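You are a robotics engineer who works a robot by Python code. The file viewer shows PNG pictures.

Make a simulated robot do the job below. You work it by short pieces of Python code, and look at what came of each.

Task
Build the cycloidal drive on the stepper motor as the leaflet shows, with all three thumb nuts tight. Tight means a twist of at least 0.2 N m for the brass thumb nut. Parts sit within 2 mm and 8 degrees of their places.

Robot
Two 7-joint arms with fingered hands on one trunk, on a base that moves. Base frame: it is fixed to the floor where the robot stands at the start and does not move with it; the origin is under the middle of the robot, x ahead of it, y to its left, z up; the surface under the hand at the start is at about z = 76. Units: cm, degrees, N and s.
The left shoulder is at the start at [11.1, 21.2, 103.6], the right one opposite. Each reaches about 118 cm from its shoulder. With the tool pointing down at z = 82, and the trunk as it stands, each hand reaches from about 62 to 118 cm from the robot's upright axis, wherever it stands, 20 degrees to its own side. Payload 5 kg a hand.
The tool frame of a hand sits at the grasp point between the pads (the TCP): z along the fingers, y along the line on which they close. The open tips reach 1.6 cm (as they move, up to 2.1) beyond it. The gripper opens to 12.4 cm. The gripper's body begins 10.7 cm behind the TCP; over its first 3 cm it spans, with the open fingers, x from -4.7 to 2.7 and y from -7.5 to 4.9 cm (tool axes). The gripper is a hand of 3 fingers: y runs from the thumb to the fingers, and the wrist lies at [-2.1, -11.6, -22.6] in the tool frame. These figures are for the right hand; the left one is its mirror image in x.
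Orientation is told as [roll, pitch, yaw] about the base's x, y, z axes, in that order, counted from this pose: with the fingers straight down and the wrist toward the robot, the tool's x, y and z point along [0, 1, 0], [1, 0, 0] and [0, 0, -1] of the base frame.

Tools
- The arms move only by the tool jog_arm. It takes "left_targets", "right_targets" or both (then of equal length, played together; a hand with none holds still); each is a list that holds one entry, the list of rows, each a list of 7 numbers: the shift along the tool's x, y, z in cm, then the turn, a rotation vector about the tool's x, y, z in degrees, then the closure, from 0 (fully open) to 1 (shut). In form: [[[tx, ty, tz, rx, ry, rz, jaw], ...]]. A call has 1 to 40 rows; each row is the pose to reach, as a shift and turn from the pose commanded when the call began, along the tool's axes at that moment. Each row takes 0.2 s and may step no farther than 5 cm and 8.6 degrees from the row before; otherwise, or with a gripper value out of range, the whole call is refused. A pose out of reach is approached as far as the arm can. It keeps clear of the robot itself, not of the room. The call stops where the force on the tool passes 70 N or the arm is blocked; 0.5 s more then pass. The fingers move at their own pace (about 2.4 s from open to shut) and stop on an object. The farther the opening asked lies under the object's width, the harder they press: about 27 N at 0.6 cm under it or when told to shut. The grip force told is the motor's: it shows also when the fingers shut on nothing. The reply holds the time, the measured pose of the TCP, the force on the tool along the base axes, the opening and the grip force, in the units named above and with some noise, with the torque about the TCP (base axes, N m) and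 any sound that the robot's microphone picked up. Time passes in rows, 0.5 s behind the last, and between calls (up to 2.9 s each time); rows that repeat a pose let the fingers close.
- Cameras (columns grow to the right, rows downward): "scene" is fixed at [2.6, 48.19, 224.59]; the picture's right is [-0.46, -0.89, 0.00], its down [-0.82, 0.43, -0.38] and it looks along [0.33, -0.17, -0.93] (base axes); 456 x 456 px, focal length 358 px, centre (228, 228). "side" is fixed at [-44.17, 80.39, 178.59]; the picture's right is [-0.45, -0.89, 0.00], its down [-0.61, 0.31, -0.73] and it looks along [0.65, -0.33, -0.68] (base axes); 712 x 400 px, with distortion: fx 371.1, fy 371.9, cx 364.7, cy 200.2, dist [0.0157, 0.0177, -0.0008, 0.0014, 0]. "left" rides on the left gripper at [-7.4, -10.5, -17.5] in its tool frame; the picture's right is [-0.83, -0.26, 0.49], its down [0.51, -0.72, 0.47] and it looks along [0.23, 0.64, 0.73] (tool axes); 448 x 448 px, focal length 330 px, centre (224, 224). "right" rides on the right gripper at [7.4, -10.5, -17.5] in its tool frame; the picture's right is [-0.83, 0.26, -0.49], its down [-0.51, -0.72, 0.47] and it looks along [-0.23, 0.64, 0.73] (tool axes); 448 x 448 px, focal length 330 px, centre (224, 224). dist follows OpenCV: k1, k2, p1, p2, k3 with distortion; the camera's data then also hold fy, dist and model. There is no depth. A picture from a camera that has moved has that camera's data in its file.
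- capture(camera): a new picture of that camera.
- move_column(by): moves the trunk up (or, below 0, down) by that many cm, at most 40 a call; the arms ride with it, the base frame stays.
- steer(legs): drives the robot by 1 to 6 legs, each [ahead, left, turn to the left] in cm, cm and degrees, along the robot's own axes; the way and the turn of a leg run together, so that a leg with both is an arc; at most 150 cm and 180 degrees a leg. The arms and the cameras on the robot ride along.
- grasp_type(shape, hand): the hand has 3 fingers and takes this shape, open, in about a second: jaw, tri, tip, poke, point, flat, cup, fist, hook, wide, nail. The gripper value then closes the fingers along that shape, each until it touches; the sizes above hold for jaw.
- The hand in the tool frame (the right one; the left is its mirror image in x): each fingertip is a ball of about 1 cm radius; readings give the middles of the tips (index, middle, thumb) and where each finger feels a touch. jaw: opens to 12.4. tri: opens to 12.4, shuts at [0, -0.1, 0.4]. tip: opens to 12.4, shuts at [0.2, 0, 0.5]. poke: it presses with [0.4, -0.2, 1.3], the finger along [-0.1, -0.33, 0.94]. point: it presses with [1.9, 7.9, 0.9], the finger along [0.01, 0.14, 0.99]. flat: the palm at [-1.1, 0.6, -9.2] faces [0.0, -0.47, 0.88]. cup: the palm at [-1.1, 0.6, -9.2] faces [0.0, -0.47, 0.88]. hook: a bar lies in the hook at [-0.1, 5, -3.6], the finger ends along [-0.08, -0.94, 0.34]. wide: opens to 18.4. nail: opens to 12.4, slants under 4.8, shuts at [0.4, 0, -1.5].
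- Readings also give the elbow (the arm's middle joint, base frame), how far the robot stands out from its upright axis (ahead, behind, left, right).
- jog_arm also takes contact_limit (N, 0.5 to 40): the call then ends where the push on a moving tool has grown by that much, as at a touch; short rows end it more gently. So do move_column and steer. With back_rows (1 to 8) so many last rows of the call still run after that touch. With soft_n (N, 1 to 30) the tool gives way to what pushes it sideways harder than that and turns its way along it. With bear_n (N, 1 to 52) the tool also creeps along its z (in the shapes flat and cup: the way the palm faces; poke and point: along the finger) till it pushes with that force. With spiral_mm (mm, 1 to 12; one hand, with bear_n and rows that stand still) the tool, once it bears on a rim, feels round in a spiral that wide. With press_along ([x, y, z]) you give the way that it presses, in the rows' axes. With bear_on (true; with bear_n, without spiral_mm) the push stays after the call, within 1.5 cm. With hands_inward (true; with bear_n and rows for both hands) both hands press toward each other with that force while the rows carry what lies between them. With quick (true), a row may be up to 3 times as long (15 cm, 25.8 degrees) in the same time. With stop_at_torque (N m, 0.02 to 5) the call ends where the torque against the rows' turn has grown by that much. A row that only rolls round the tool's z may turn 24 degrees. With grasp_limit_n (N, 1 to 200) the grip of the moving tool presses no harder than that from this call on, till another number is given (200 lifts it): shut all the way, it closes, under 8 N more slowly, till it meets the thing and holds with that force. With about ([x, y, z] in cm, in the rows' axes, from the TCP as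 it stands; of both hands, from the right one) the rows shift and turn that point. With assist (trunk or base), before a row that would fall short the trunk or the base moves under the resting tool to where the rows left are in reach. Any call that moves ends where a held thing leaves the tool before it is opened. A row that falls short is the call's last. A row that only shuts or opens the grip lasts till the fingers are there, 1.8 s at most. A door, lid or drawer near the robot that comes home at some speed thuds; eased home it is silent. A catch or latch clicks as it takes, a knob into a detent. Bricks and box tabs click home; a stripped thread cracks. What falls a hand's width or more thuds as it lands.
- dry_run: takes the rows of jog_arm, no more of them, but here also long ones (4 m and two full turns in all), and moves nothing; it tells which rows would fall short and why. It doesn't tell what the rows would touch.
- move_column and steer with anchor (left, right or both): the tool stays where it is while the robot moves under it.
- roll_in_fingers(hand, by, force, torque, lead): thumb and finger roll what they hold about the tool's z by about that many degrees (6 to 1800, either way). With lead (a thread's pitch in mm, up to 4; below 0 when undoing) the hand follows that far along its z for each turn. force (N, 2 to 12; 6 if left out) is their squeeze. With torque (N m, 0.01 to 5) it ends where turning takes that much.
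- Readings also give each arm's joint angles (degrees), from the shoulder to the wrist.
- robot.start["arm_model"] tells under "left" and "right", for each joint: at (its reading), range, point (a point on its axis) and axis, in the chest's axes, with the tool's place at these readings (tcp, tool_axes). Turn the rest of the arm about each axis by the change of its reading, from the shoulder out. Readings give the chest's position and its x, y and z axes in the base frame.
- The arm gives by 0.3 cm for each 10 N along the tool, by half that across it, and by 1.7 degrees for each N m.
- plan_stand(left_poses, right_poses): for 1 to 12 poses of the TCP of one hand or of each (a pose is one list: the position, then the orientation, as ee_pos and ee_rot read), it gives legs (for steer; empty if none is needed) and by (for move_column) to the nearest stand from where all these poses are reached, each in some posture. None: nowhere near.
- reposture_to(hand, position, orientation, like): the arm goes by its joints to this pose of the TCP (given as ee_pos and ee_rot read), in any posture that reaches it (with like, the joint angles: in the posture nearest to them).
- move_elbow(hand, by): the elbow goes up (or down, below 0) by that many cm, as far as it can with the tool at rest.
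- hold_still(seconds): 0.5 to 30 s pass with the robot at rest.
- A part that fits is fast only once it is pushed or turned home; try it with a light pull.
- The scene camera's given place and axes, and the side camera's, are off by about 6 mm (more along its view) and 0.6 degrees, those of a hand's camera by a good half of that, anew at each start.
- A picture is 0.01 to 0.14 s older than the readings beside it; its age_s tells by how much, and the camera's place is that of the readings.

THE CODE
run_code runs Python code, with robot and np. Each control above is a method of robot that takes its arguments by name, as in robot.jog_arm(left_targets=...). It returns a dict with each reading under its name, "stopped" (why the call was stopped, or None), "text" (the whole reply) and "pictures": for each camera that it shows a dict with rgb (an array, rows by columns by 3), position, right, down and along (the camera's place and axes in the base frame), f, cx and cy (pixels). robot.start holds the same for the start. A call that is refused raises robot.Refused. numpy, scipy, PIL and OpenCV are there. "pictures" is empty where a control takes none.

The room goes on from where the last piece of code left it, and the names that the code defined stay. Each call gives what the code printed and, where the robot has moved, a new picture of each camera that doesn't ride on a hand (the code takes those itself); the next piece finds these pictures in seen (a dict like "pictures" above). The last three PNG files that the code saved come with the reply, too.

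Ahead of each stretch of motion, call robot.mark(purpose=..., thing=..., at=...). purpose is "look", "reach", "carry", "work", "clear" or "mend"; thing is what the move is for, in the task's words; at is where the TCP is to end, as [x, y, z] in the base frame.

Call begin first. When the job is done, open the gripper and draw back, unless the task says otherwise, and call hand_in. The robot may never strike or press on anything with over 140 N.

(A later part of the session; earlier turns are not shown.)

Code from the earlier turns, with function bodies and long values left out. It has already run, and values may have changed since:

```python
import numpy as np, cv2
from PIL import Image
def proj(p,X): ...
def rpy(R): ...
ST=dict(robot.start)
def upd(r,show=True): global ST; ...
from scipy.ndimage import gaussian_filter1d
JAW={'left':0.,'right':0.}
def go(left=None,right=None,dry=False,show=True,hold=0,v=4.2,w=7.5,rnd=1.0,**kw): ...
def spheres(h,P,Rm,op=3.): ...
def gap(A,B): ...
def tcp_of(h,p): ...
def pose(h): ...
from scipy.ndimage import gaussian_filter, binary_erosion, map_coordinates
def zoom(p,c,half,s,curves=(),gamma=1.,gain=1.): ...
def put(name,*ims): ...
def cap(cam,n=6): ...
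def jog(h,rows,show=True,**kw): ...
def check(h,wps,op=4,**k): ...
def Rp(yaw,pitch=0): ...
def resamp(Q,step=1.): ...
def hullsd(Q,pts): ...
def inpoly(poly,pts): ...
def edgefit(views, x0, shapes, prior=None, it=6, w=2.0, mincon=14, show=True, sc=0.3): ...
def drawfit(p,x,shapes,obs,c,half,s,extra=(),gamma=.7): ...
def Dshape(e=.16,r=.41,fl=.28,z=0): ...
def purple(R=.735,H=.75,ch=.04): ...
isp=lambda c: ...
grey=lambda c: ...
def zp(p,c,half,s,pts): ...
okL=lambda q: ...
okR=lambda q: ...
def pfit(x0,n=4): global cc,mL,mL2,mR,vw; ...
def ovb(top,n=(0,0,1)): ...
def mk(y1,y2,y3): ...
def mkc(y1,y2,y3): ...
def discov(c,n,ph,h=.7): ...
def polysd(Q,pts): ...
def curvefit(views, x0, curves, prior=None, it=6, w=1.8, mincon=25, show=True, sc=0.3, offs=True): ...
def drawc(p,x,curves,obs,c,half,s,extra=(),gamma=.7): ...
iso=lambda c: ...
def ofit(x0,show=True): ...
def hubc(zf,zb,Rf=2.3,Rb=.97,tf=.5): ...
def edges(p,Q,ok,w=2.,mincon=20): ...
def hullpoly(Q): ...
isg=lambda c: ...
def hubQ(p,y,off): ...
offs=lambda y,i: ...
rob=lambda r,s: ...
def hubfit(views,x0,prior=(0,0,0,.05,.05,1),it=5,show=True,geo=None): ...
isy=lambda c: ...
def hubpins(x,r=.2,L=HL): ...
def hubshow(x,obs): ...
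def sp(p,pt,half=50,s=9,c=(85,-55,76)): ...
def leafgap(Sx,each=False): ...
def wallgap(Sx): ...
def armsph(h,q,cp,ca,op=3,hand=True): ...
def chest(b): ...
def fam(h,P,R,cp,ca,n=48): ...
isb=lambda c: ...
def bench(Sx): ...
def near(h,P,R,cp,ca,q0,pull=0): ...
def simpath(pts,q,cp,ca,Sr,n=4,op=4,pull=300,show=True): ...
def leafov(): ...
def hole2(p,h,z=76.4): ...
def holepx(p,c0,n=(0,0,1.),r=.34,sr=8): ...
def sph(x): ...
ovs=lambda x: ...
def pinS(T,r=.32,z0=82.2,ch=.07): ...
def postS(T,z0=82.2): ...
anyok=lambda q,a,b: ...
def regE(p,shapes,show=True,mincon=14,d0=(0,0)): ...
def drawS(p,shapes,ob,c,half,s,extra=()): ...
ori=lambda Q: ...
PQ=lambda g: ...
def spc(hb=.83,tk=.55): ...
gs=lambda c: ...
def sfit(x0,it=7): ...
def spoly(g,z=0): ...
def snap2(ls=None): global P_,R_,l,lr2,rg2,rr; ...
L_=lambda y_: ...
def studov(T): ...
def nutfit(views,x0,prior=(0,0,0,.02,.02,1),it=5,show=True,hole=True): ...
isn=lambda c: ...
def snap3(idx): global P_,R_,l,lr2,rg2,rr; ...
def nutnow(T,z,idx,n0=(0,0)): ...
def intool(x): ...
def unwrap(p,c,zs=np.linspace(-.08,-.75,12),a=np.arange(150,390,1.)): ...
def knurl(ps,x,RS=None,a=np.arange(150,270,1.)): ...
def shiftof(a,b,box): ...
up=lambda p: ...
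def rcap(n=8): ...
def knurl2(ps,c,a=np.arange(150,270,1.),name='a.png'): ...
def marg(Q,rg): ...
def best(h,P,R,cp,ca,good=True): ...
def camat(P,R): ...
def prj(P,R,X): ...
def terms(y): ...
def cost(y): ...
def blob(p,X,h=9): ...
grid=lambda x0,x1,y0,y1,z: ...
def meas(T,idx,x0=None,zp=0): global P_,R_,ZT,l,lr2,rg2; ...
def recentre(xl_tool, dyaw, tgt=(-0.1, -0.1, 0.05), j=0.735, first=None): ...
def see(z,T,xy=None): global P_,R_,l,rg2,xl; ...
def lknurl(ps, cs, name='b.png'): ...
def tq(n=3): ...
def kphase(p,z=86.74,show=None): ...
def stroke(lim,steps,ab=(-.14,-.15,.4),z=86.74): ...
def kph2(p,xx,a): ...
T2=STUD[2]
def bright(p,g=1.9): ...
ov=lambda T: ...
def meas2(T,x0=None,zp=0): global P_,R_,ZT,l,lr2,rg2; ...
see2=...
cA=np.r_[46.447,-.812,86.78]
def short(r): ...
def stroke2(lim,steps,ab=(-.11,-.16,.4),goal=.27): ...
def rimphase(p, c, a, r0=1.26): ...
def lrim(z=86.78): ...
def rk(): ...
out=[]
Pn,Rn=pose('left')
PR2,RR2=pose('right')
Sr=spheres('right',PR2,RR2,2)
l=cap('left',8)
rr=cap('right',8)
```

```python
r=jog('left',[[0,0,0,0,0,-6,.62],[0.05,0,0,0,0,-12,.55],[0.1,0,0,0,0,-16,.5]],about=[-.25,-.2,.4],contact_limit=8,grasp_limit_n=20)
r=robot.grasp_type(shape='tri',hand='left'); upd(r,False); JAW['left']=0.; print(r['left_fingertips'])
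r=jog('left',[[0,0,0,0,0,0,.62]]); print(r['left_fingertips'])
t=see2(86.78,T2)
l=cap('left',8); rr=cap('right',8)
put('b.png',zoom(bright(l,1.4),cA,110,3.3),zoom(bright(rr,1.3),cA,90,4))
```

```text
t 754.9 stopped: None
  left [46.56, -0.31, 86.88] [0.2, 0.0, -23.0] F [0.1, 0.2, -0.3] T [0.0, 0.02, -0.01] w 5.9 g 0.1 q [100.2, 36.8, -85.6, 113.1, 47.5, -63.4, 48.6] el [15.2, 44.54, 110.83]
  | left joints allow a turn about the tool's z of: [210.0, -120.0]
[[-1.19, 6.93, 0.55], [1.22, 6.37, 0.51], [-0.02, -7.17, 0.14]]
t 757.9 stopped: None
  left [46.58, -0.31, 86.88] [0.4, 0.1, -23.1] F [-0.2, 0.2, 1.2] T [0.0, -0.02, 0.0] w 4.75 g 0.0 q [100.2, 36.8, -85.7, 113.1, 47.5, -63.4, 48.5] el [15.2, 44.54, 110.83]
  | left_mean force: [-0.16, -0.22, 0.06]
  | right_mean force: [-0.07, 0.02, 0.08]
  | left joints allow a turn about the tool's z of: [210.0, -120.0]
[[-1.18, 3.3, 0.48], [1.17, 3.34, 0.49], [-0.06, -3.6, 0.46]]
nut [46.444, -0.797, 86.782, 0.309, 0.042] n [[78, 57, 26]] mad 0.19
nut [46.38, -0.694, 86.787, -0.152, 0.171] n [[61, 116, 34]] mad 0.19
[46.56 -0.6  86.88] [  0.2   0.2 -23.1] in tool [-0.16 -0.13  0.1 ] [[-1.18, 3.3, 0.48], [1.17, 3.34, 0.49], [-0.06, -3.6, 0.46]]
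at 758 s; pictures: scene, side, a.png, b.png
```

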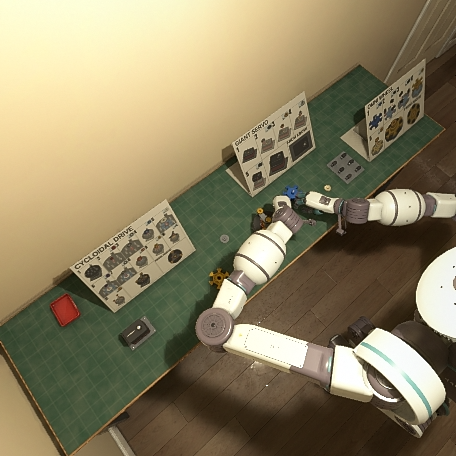

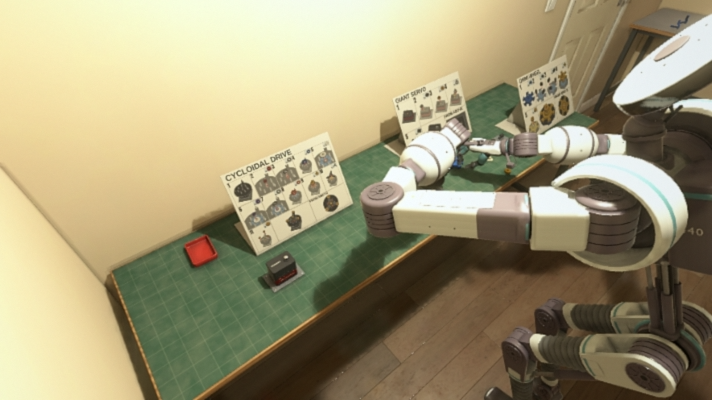

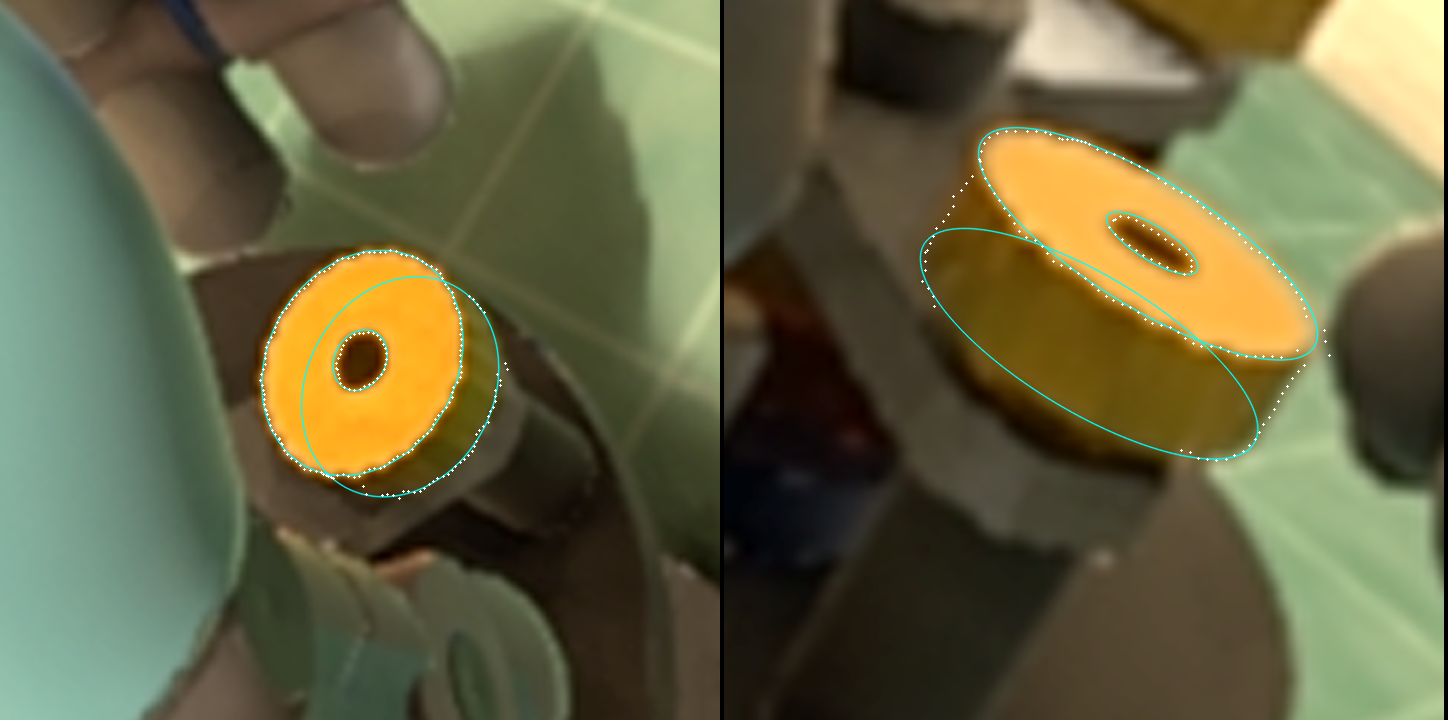

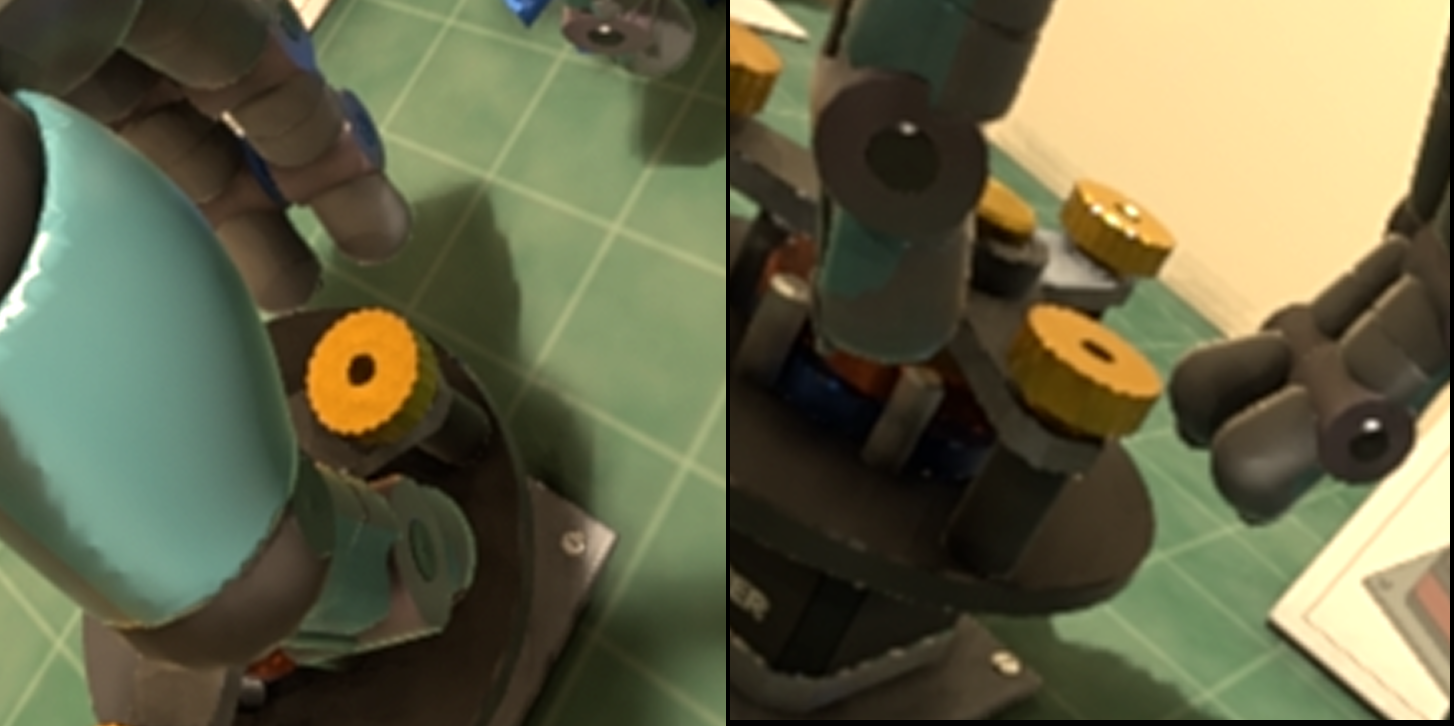

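```python
robot.mark(purpose='work',thing='brass thumb nut',at=[46.4,-0.4,86.8])
def lrim(z=86.78):
    p=cap('left',24); P,R=tcp_of('left',p); xx,_=nutfit([bright(p,1.3)],np.r_[(P+R@np.array([0,0,0]))[:2],z,0,0,0],prior=(0,0,30,3,3,1),it=7,show=False); y_=rpy(R)[2]
    return rimphase(p,xx[:3],np.arange(y_+215,y_+320,1.)),rimphase(p,xx[:3],np.arange(y_+60,y_+140,1.))
def rk():
    try: a_=lrim()
    except Exception as e: a_=None
    return a_,rimphase(rcap(24),cA,np.arange(180,280,1.))
print(rk())
r=jog('left',[[-.08,-.08,.03,0,0,0,.7],[-.13,-.15,.05,0,0,0,.74],[-.13,-.15,.05,0,0,0,1],[-.13,-.15,.05,0,0,0,1]],grasp_limit_n=24,show=False); short(r); print(r['left_fingertips'])
l=cap('left',8); rr=cap('right',8)
put('b.png',zoom(bright(l,1.4),cA,70,5),zoom(bright(rr,1.4),cA,50,7))
```

```text
(((0.6, 0.0055), (2.9, 0.008)), (1.9, 0.0138))
760.0 None P [46.23, -0.37, 86.88] yaw -23.1 F [-5.0, 2.9, 3.4] Tz 0.03 g 24.0 touch [[-0.91, 1.21, 0.32], [0.86, 1.02, 0.22], [-0.09, -0.99, 0.2]] tips [[-1.19, 1.58, 0.33], [-0.06, -1.48, 0.22]] knurl (((14.6, 0.0823), (5.9, 0.0034)), (3.9, 0.0039)) []
[[-1.19, 1.58, 0.33], [1.3, 1.37, 0.17], [-0.06, -1.48, 0.22]]
at 760 s; pictures: scene, side, b.png
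```

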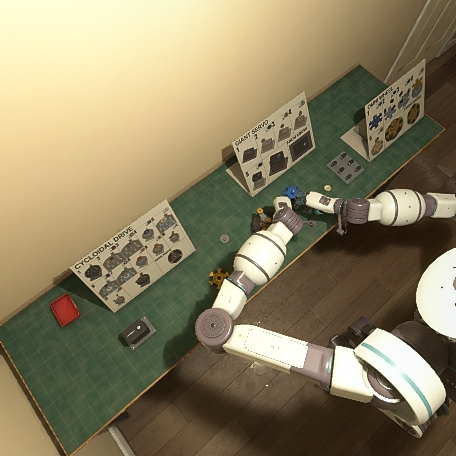

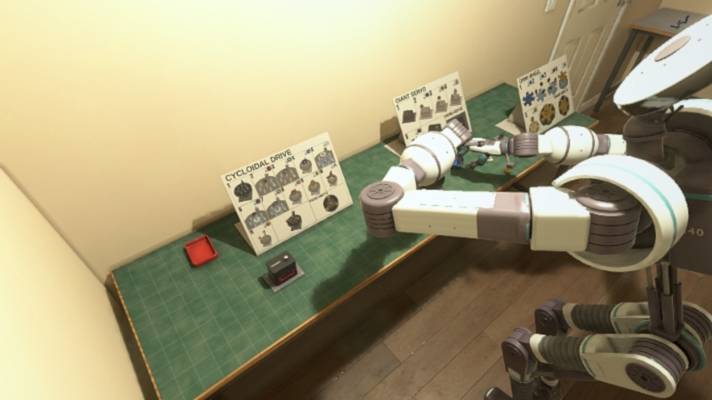

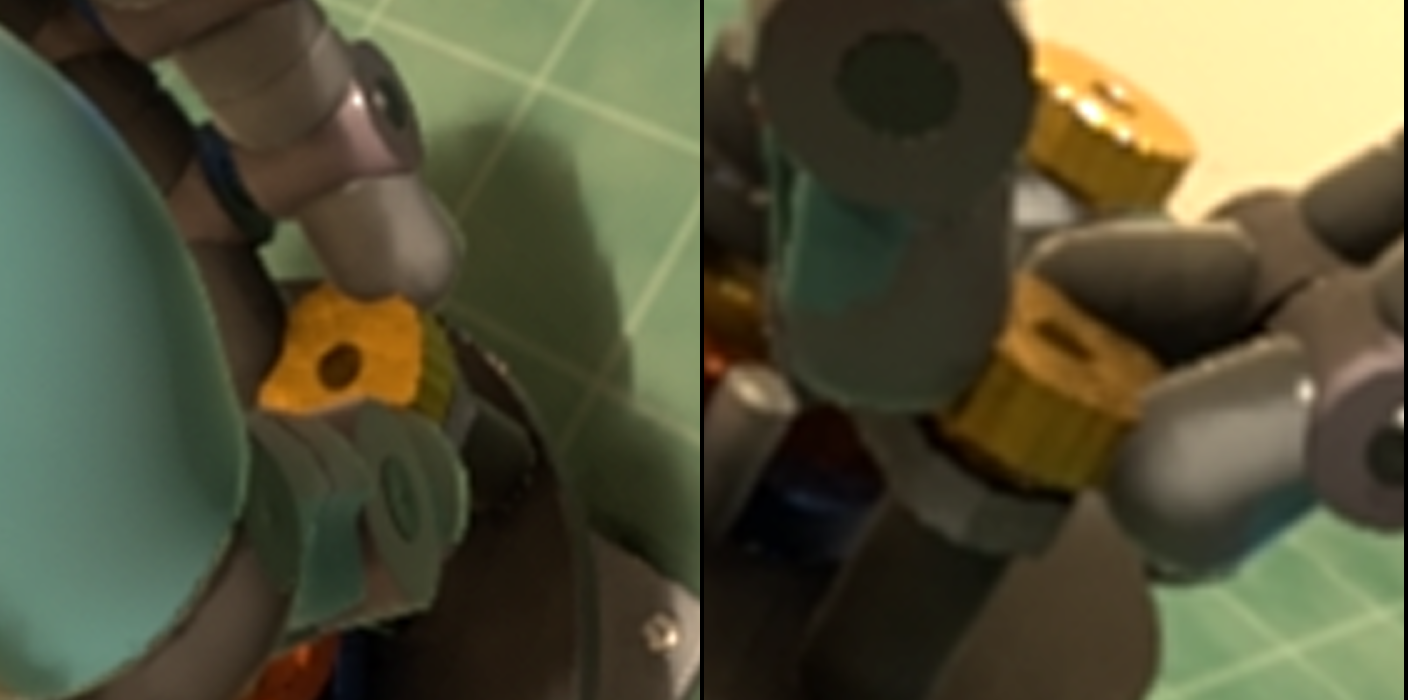

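```python
def rk(): return kph2(rcap(16),cA,np.arange(215,280,1.))
print(rk()); out=[]
for k,(a_,sh) in enumerate(((8,(0,-.08,.15)),(6,(0,0,.05)),(6,(0,0,0)),(5,(0,0,0)))):
    sh=np.array(sh); n=3
    r=jog('left',[[*(sh*(i+1)/n),0,0,a_*(i+1)/n,1] for i in range(n)],about=[-.08,.25,.3],stop_at_torque=max(.11,.31-max(0,r['left_ft_torque'][2])),show=False); short(r); out.append(r['left_ft_torque'][2])
    if r['stopped'] or np.linalg.norm(r['left_contact_force'])>14 or out[-1]>.28: break
rr=cap('right',8); put('b.png',zoom(bright(rr,1.4),cA,50,7))
```

```text
(14.7, 0.027)
760.9 None P [46.27, -0.33, 86.88] yaw -30.4 F [-6.0, 3.8, 6.4] Tz 0.04 g 24.2 touch [[-0.88, 1.24, 0.43], [0.95, 0.9, 0.16], [-0.16, -0.98, 0.2]] tips [[-1.27, 1.51, 0.39], [-0.23, -1.47, 0.21]] knurl (14.4, 0.027) []
761.7 None P [46.28, -0.28, 86.92] yaw -36.6 F [-4.8, 4.3, 6.7] Tz 0.13 g 24.4 touch [[-0.87, 1.21, 0.34], [0.91, 0.88, 0.31], [-0.36, -1.05, 0.27]] tips [[-1.27, 1.51, 0.39], [-0.33, -1.42, 0.21]] knurl (1.7, 0.044) []
762.7 None P [46.31, -0.24, 86.93] yaw -42.4 F [-4.7, 5.4, 6.5] Tz 0.17 g 23.8 touch [[-0.89, 1.18, 0.37], [0.8, 0.88, 0.18], [-0.32, -0.87, 0.17]] tips [[-1.18, 1.7, 0.41], [-0.39, -1.45, 0.15]] knurl (0.2, 0.068) []
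763.6 None P [46.33, -0.23, 86.92] yaw -47.2 F [-8.5, 3.9, 6.0] Tz 0.23 g 24.3 touch [[-0.96, 1.35, 0.38], [0.96, 0.91, 0.17], [-0.3, -1.04, 0.25]] tips [[-1.18, 1.7, 0.41], [-0.39, -1.45, 0.15]] knurl (12.9, 0.066) []
at 764 s; pictures: scene, side, b.png
```

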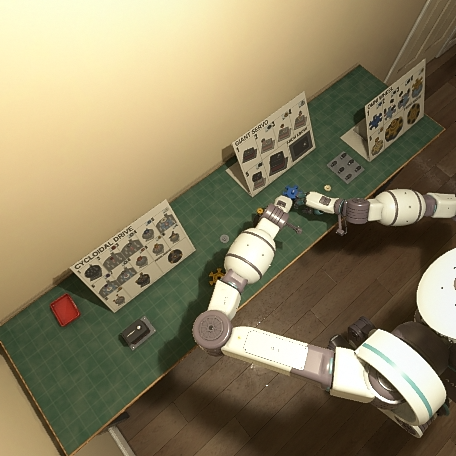

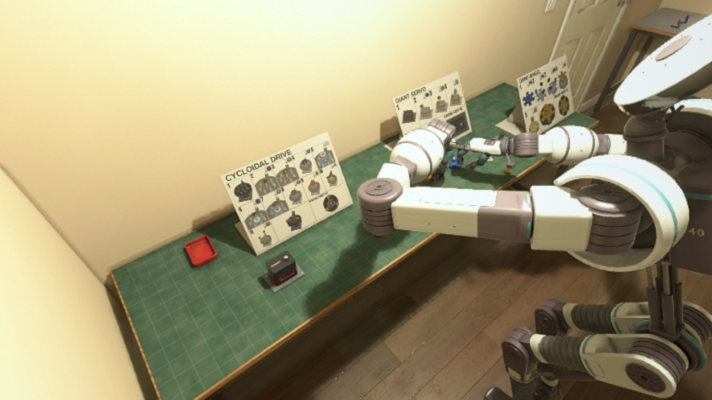

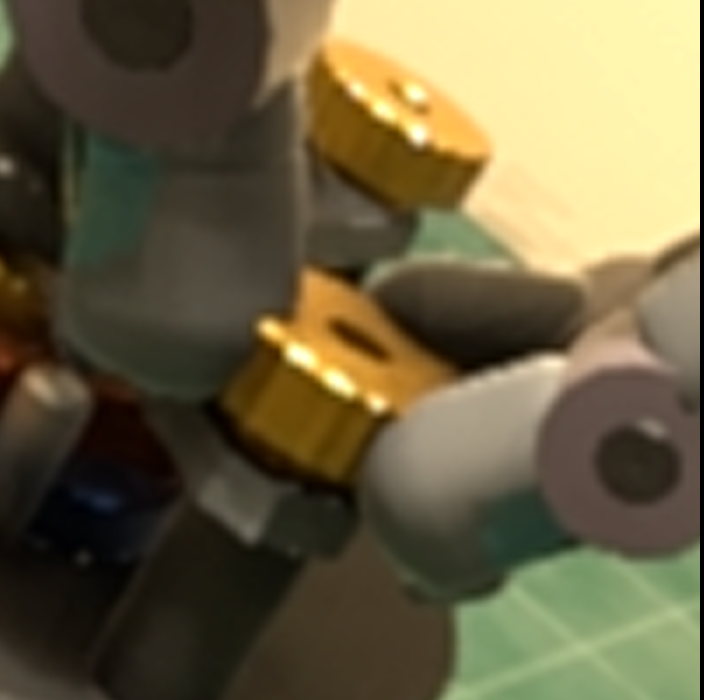

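```python
out=[]
for k,(a_,sh) in enumerate(((4,(0,-.08,0)),(4,(0,-.03,0)),(4,(0,0,0)))):
    sh=np.array(sh); n=2
    r=jog('left',[[*(sh*(i+1)/n),0,0,a_*(i+1)/n,1] for i in range(n)],about=[-.08,.25,.3],stop_at_torque=.13,show=False); short(r); out.append(r['left_ft_torque'][2])
    if r['stopped'] or np.linalg.norm(r['left_contact_force'])>15 or out[-1]>.3 or (k>0 and np.mean(out[-2:])>.27): break
rr=cap('right',8); put('b.png',zoom(bright(rr,1.4),cA,50,7))
```

```text
764.4 None P [46.35, -0.39, 86.84] yaw -51.1 F [-6.0, 4.4, 4.9] Tz 0.27 g 24.1 touch [[-0.89, 1.35, 0.37], [0.87, 0.89, 0.14], [-0.31, -0.86, 0.19]] tips [[-1.18, 1.7, 0.41], [-0.39, -1.45, 0.15]] knurl (7.5, 0.052) []
765.3 None P [46.69, -0.08, 86.96] yaw -55.4 F [2.3, 4.6, 7.5] Tz 0.03 g 24.0 touch [[-1.13, 1.3, 0.53], [0.66, 0.41, 0.5], [0.5, -0.44, 0.08]] tips [[-1.28, 1.61, 0.56], [0.95, -0.73, -0.09]] knurl (3.8, 0.036) []
766.1 None P [46.74, -0.08, 86.98] yaw -59.5 F [3.7, 5.7, 8.2] Tz 0.11 g 24.0 touch [[-1.05, 1.35, 0.46], [0.64, 0.59, 0.24], [0.4, -0.37, 0.15]] tips [[-1.21, 1.7, 0.49], [0.76, -0.65, 0.0]] knurl (3.2, 0.032) []
at 766 s; pictures: scene, side, b.png
```

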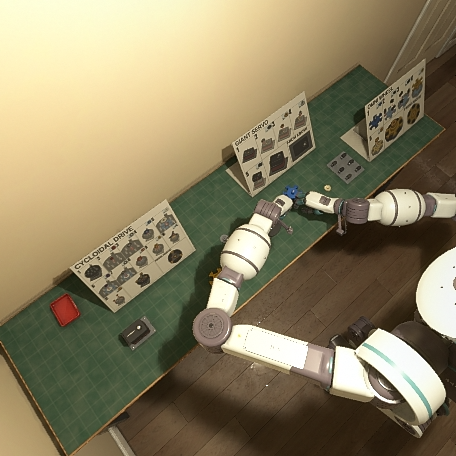

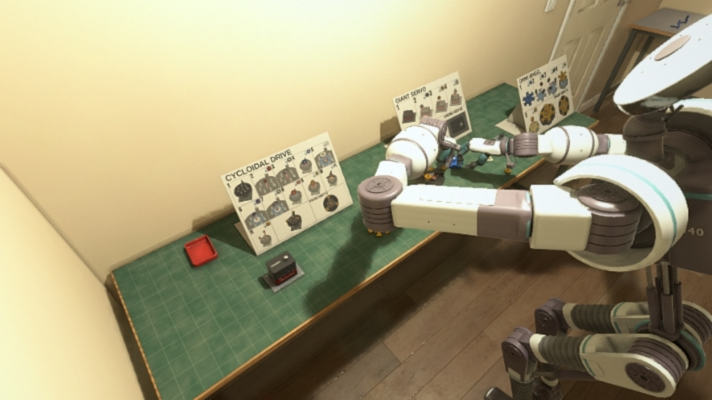

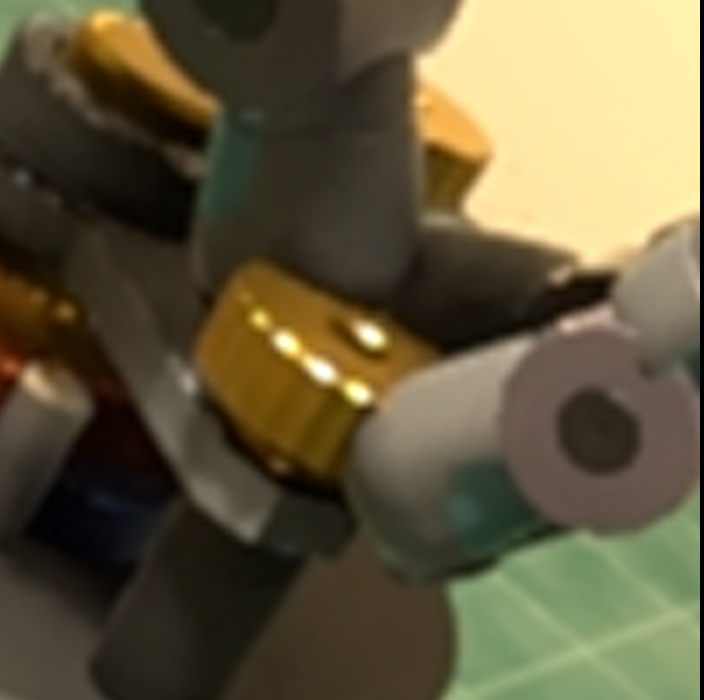

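```python
robot.mark(purpose='clear',thing='brass thumb nut',at=[42,8,95])
k0=rk()
r=jog('left',[[0,0,-.35,0,0,0,.72],[0,0,-.6,0,0,0,.62]],show=False); short(r)
Pn,Rn=pose('left')
r=go(left=[(Pn+[0,0,3.5],Rn,.5,1.8),([44,5,94],Rp(-62),.3,2.5)],rnd=.7)
l=cap('left',16); rr=cap('right',24)
put('a.png',cv2.resize(l['rgb'],None,fx=1.8,fy=1.8,interpolation=cv2.INTER_CUBIC),zoom(rr,[85,140],90,4.5,gamma=.8))
```

```text
767.0 None P [46.52, -0.08, 87.13] yaw -59.6 F [3.3, 4.2, -0.7] Tz 0.0 g 0.1 touch [None, [0.79, 0.62, 0.66], [0.47, -0.5, 0.16]] tips [[-1.27, 1.99, 0.48], [0.85, -0.92, 0.03]] knurl (15.0, 0.019) []
t 769.3 stopped: None
  left [43.9, 5.04, 93.88] [-0.2, -0.1, -62.0] F [0.7, 0.2, 0.0] T [0.08, -0.01, 0.01] w 8.27 g 0.0 q [107.6, 45.3, -84.8, 109.5, 89.3, -53.8, -11.2] el [11.08, 49.65, 116.8]
  | left joints allow a turn about the tool's z of: [170.0, -160.0]
at 769 s; pictures: scene, side, a.png
```

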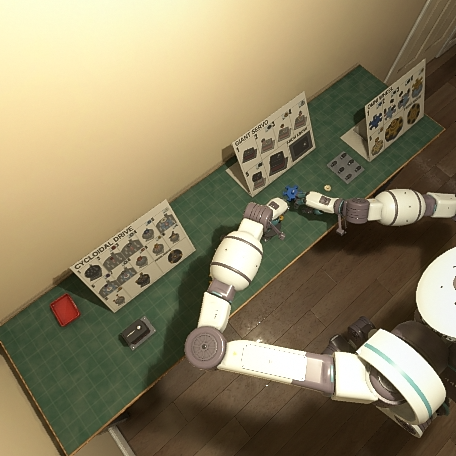

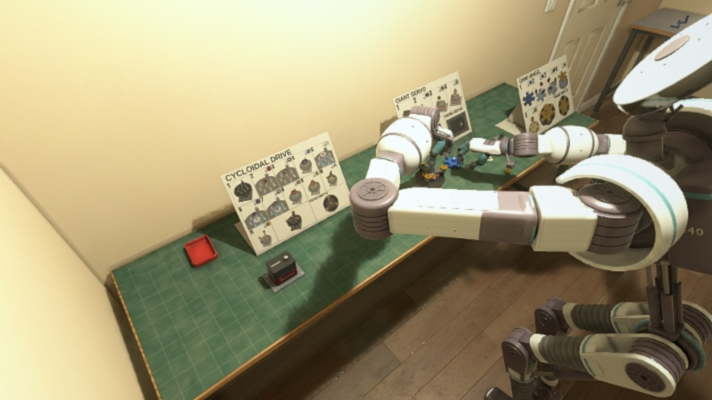

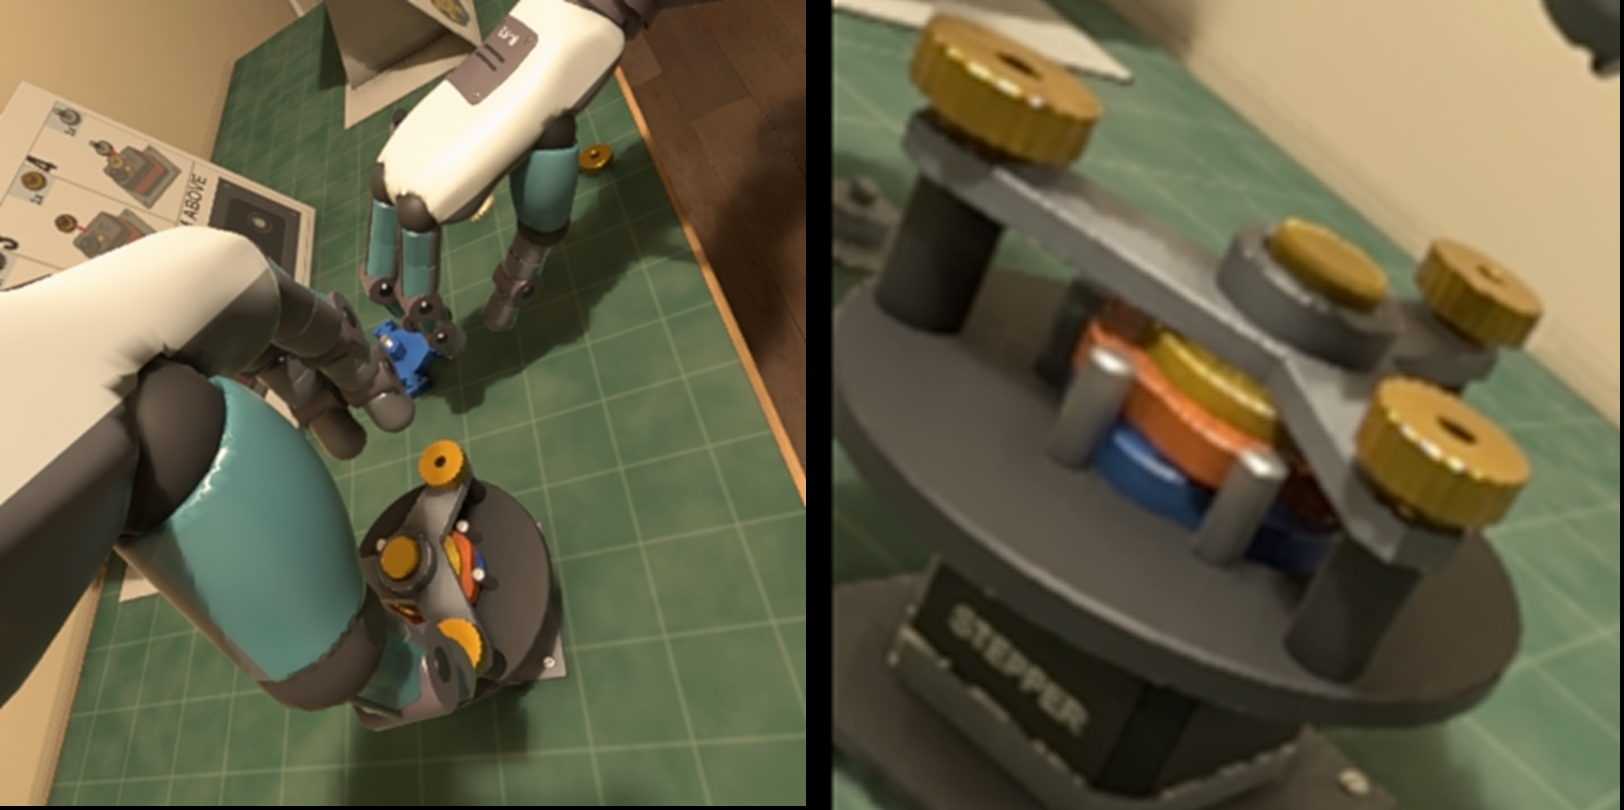

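```python
g=rcap(24)
for c_ in ([53.2,5.37,86.7],[44.48,8.075,86.75],[46.445,-.81,86.78]): nutfit([g],np.r_[c_,0,0,0],prior=(5,5,0,.05,.05,1),it=6)
PR2,RR2=pose('right'); Pn,Rn=pose('left')
wl=[([36,14,99],Rp(-55),.05,3.0),([28,22,101],Rp(-50),0,3.0)]
wr=[(PR2+[-2,-2,5],RR2,.7,1.8),([34,-22,99],Rp(20),0,3.0)]
check('left',wl,op=12.4); check('right',wr,op=12.4)
r=go(left=wl,right=wr,dry=True)
if 'every row' in r['text']:
    robot.mark(purpose='clear',thing='cycloidal drive',at=[28,22,101])
    r=go(left=wl,right=wr)
    s=cap('scene',8); d=cap('side',8); s0=robot.start['pictures']['scene']; d0_=robot.start['pictures']['side']
    up=lambda im,b,k:cv2.resize(im[b[1]:b[3],b[0]:b[2]],None,fx=k,fy=k,interpolation=cv2.INTER_CUBIC)
    put('a.png',up(s0['rgb'],(0,50,456,440),1.9),up(s['rgb'],(0,50,456,440),1.9))
    Image.fromarray(np.vstack([up(d0_['rgb'],(150,60,600,340),2.4),up(d['rgb'],(150,60,600,340),2.4)])).save('b.png')
```

```text
nut [53.213, 5.447, 86.637, 0.874, -0.251] n [[65, 19, 1]] mad 0.09
nut [44.543, 8.187, 86.718, -0.283, -0.026] n [[99, 35, 24]] mad 0.19
nut [46.517, -0.696, 86.733, -0.288, -0.884] n [[79, 45, 27]] mad 0.2
rows 11 leaflet gap 22.6 other hand 7.0
rows 12 leaflet gap 16.4 other hand 9.4
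rows 12 right hand would fall short: row 10, 11, 12 (row 10: joint 4 at its end (1 is at the shoulder); short by 2.1 cm and 3.0 degrees; the last pose is in reach with the trunk moved by 5.0 cm; with assist the robot looks for a place from which the rows are in reach)
left fingertips at the last pose, as now bent (base frame): [[30.4, 17.4, 100.5], [32.3, 18.9, 100.5], [24.7, 26.0, 100.6]]
right fingertips at the last pose, as now bent (base frame): [[35.5, -20.5, 98.4], [36.3, -22.7, 98.4], [32.3, -22.5, 98.6]]
at 769 s; pictures: scene, side
```

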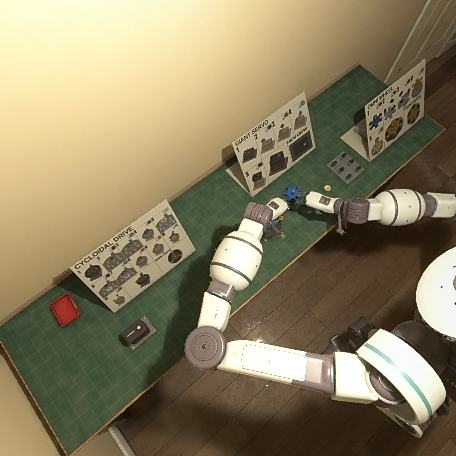

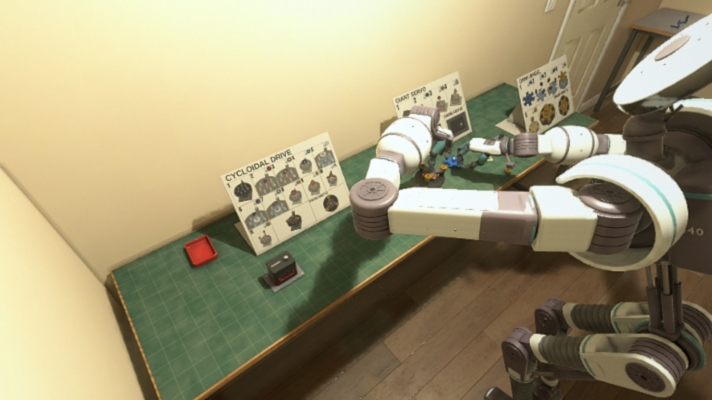

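```python
wr=[(PR2+[-1,-2,5],RR2,.7,1.8),([43,-23,96],Rp(15),0,3.0)]
check('right',wr,op=12.4)
r=go(left=wl,right=wr,dry=True)
if 'every row' in r['text']:
    robot.mark(purpose='clear',thing='cycloidal drive',at=[28,22,101])
    r=go(left=wl,right=wr)
    s=cap('scene',8); d=cap('side',8); s0=robot.start['pictures']['scene']; d0_=robot.start['pictures']['side']
    up=lambda im,b,k:cv2.resize(im[b[1]:b[3],b[0]:b[2]],None,fx=k,fy=k,interpolation=cv2.INTER_CUBIC)
    put('a.png',up(s0['rgb'],(0,50,456,440),1.9),up(s['rgb'],(0,50,456,440),1.9))
    Image.fromarray(np.vstack([up(d0_['rgb'],(150,60,600,340),2.4),up(d['rgb'],(150,60,600,340),2.4)])).save('b.png')
    l=cap('left',12); rr=cap('right',12)
    put('c.png',up(l['rgb'],(0,0,448,448),1.8),up(rr['rgb'],(0,0,448,448),1.8))
```

```text
rows 10 leaflet gap 16.4 other hand 9.6
rows 11 every row is in reach
left fingertips at the last pose, as now bent (base frame): [[30.4, 17.4, 100.5], [32.3, 18.9, 100.5], [24.7, 26.0, 100.6]]
right fingertips at the last pose, as now bent (base frame): [[44.6, -21.7, 95.4], [45.2, -23.9, 95.4], [41.2, -23.4, 95.6]]
t 772.2 stopped: None
  left [28.19, 22.11, 101.13] [0.2, -0.2, -50.1] F [0.4, -0.5, -0.1] T [-0.03, 0.01, -0.01] w 11.9 g 0.1 q [109.8, 76.9, -79.7, 130.6, 95.1, -56.1, -8.7] el [-12.88, 59.56, 121.35]
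  right [43.09, -22.81, 95.82] [0.0, 0.0, 14.9] F [0.8, -1.4, -0.1] T [0.02, -0.03, -0.02] w 8.29 g 0.0 q [73.2, 64.3, -45.4, 133.7, 48.3, -82.7, 54.6] el [15.18, -67.34, 108.37]
  | left joints allow a turn about the tool's z of: [180.0, -150.0]
  | right joints allow a turn about the tool's z of: [100.0, -230.0]
at 773 s; pictures: scene, side, a.png, b.png, c.png
```

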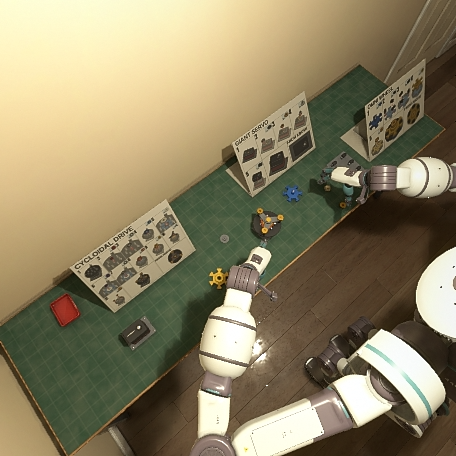

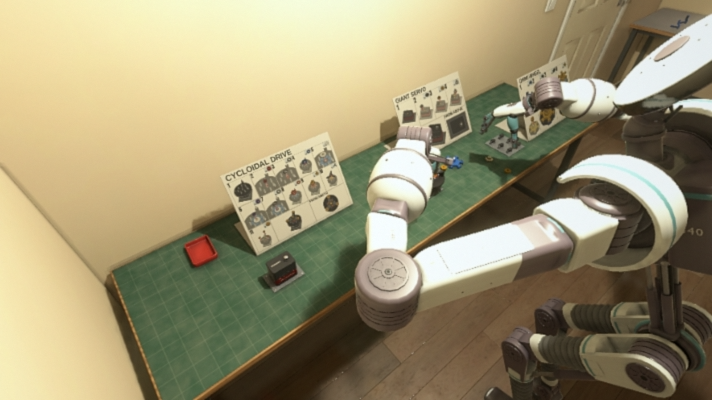

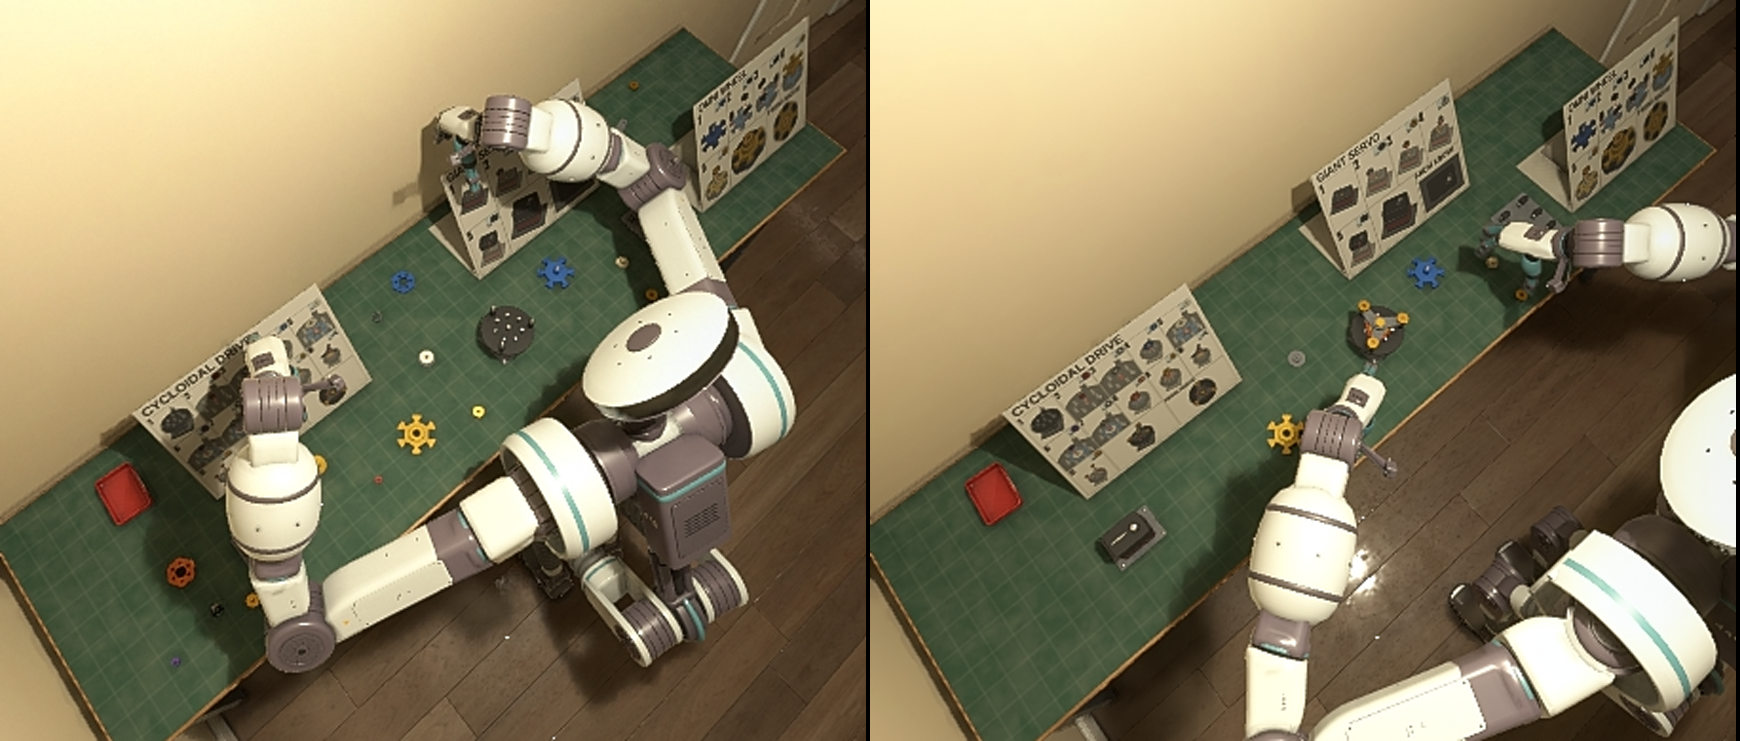

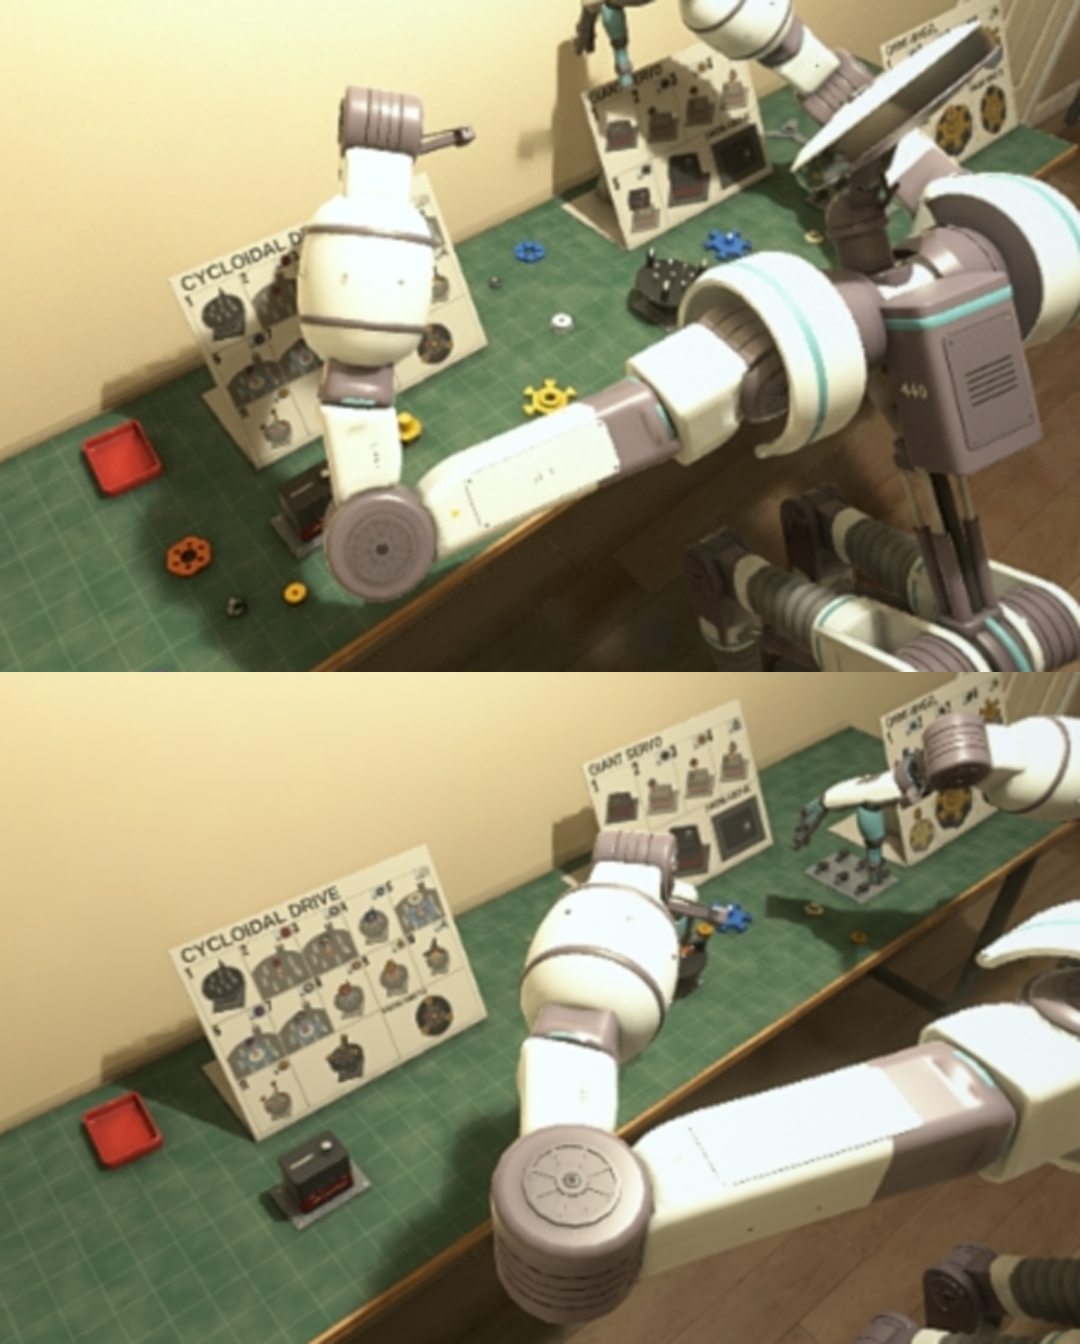

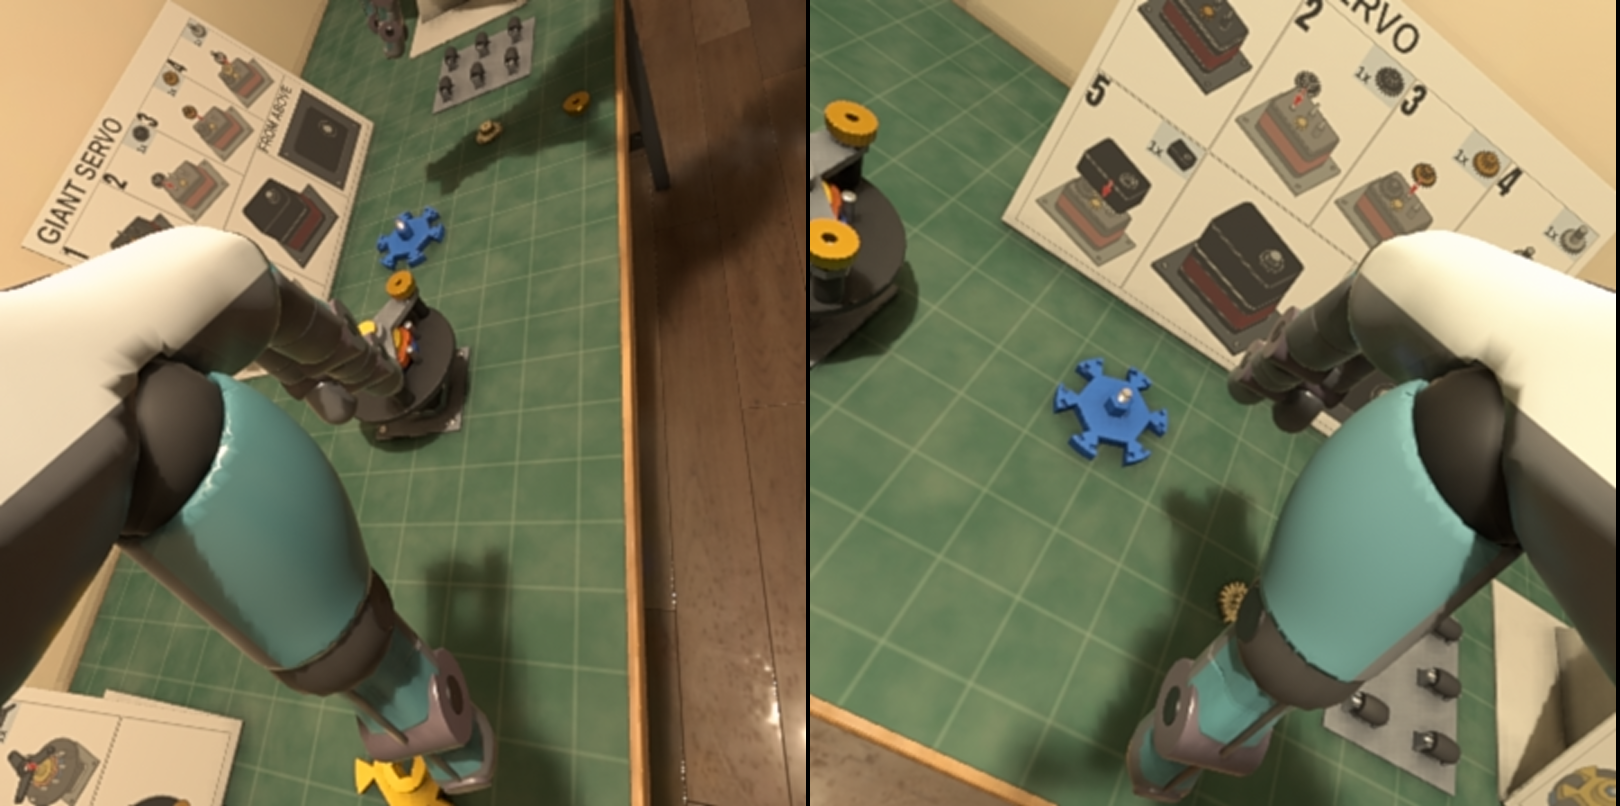

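Request:
hand_in()

```text
Handed in.
```

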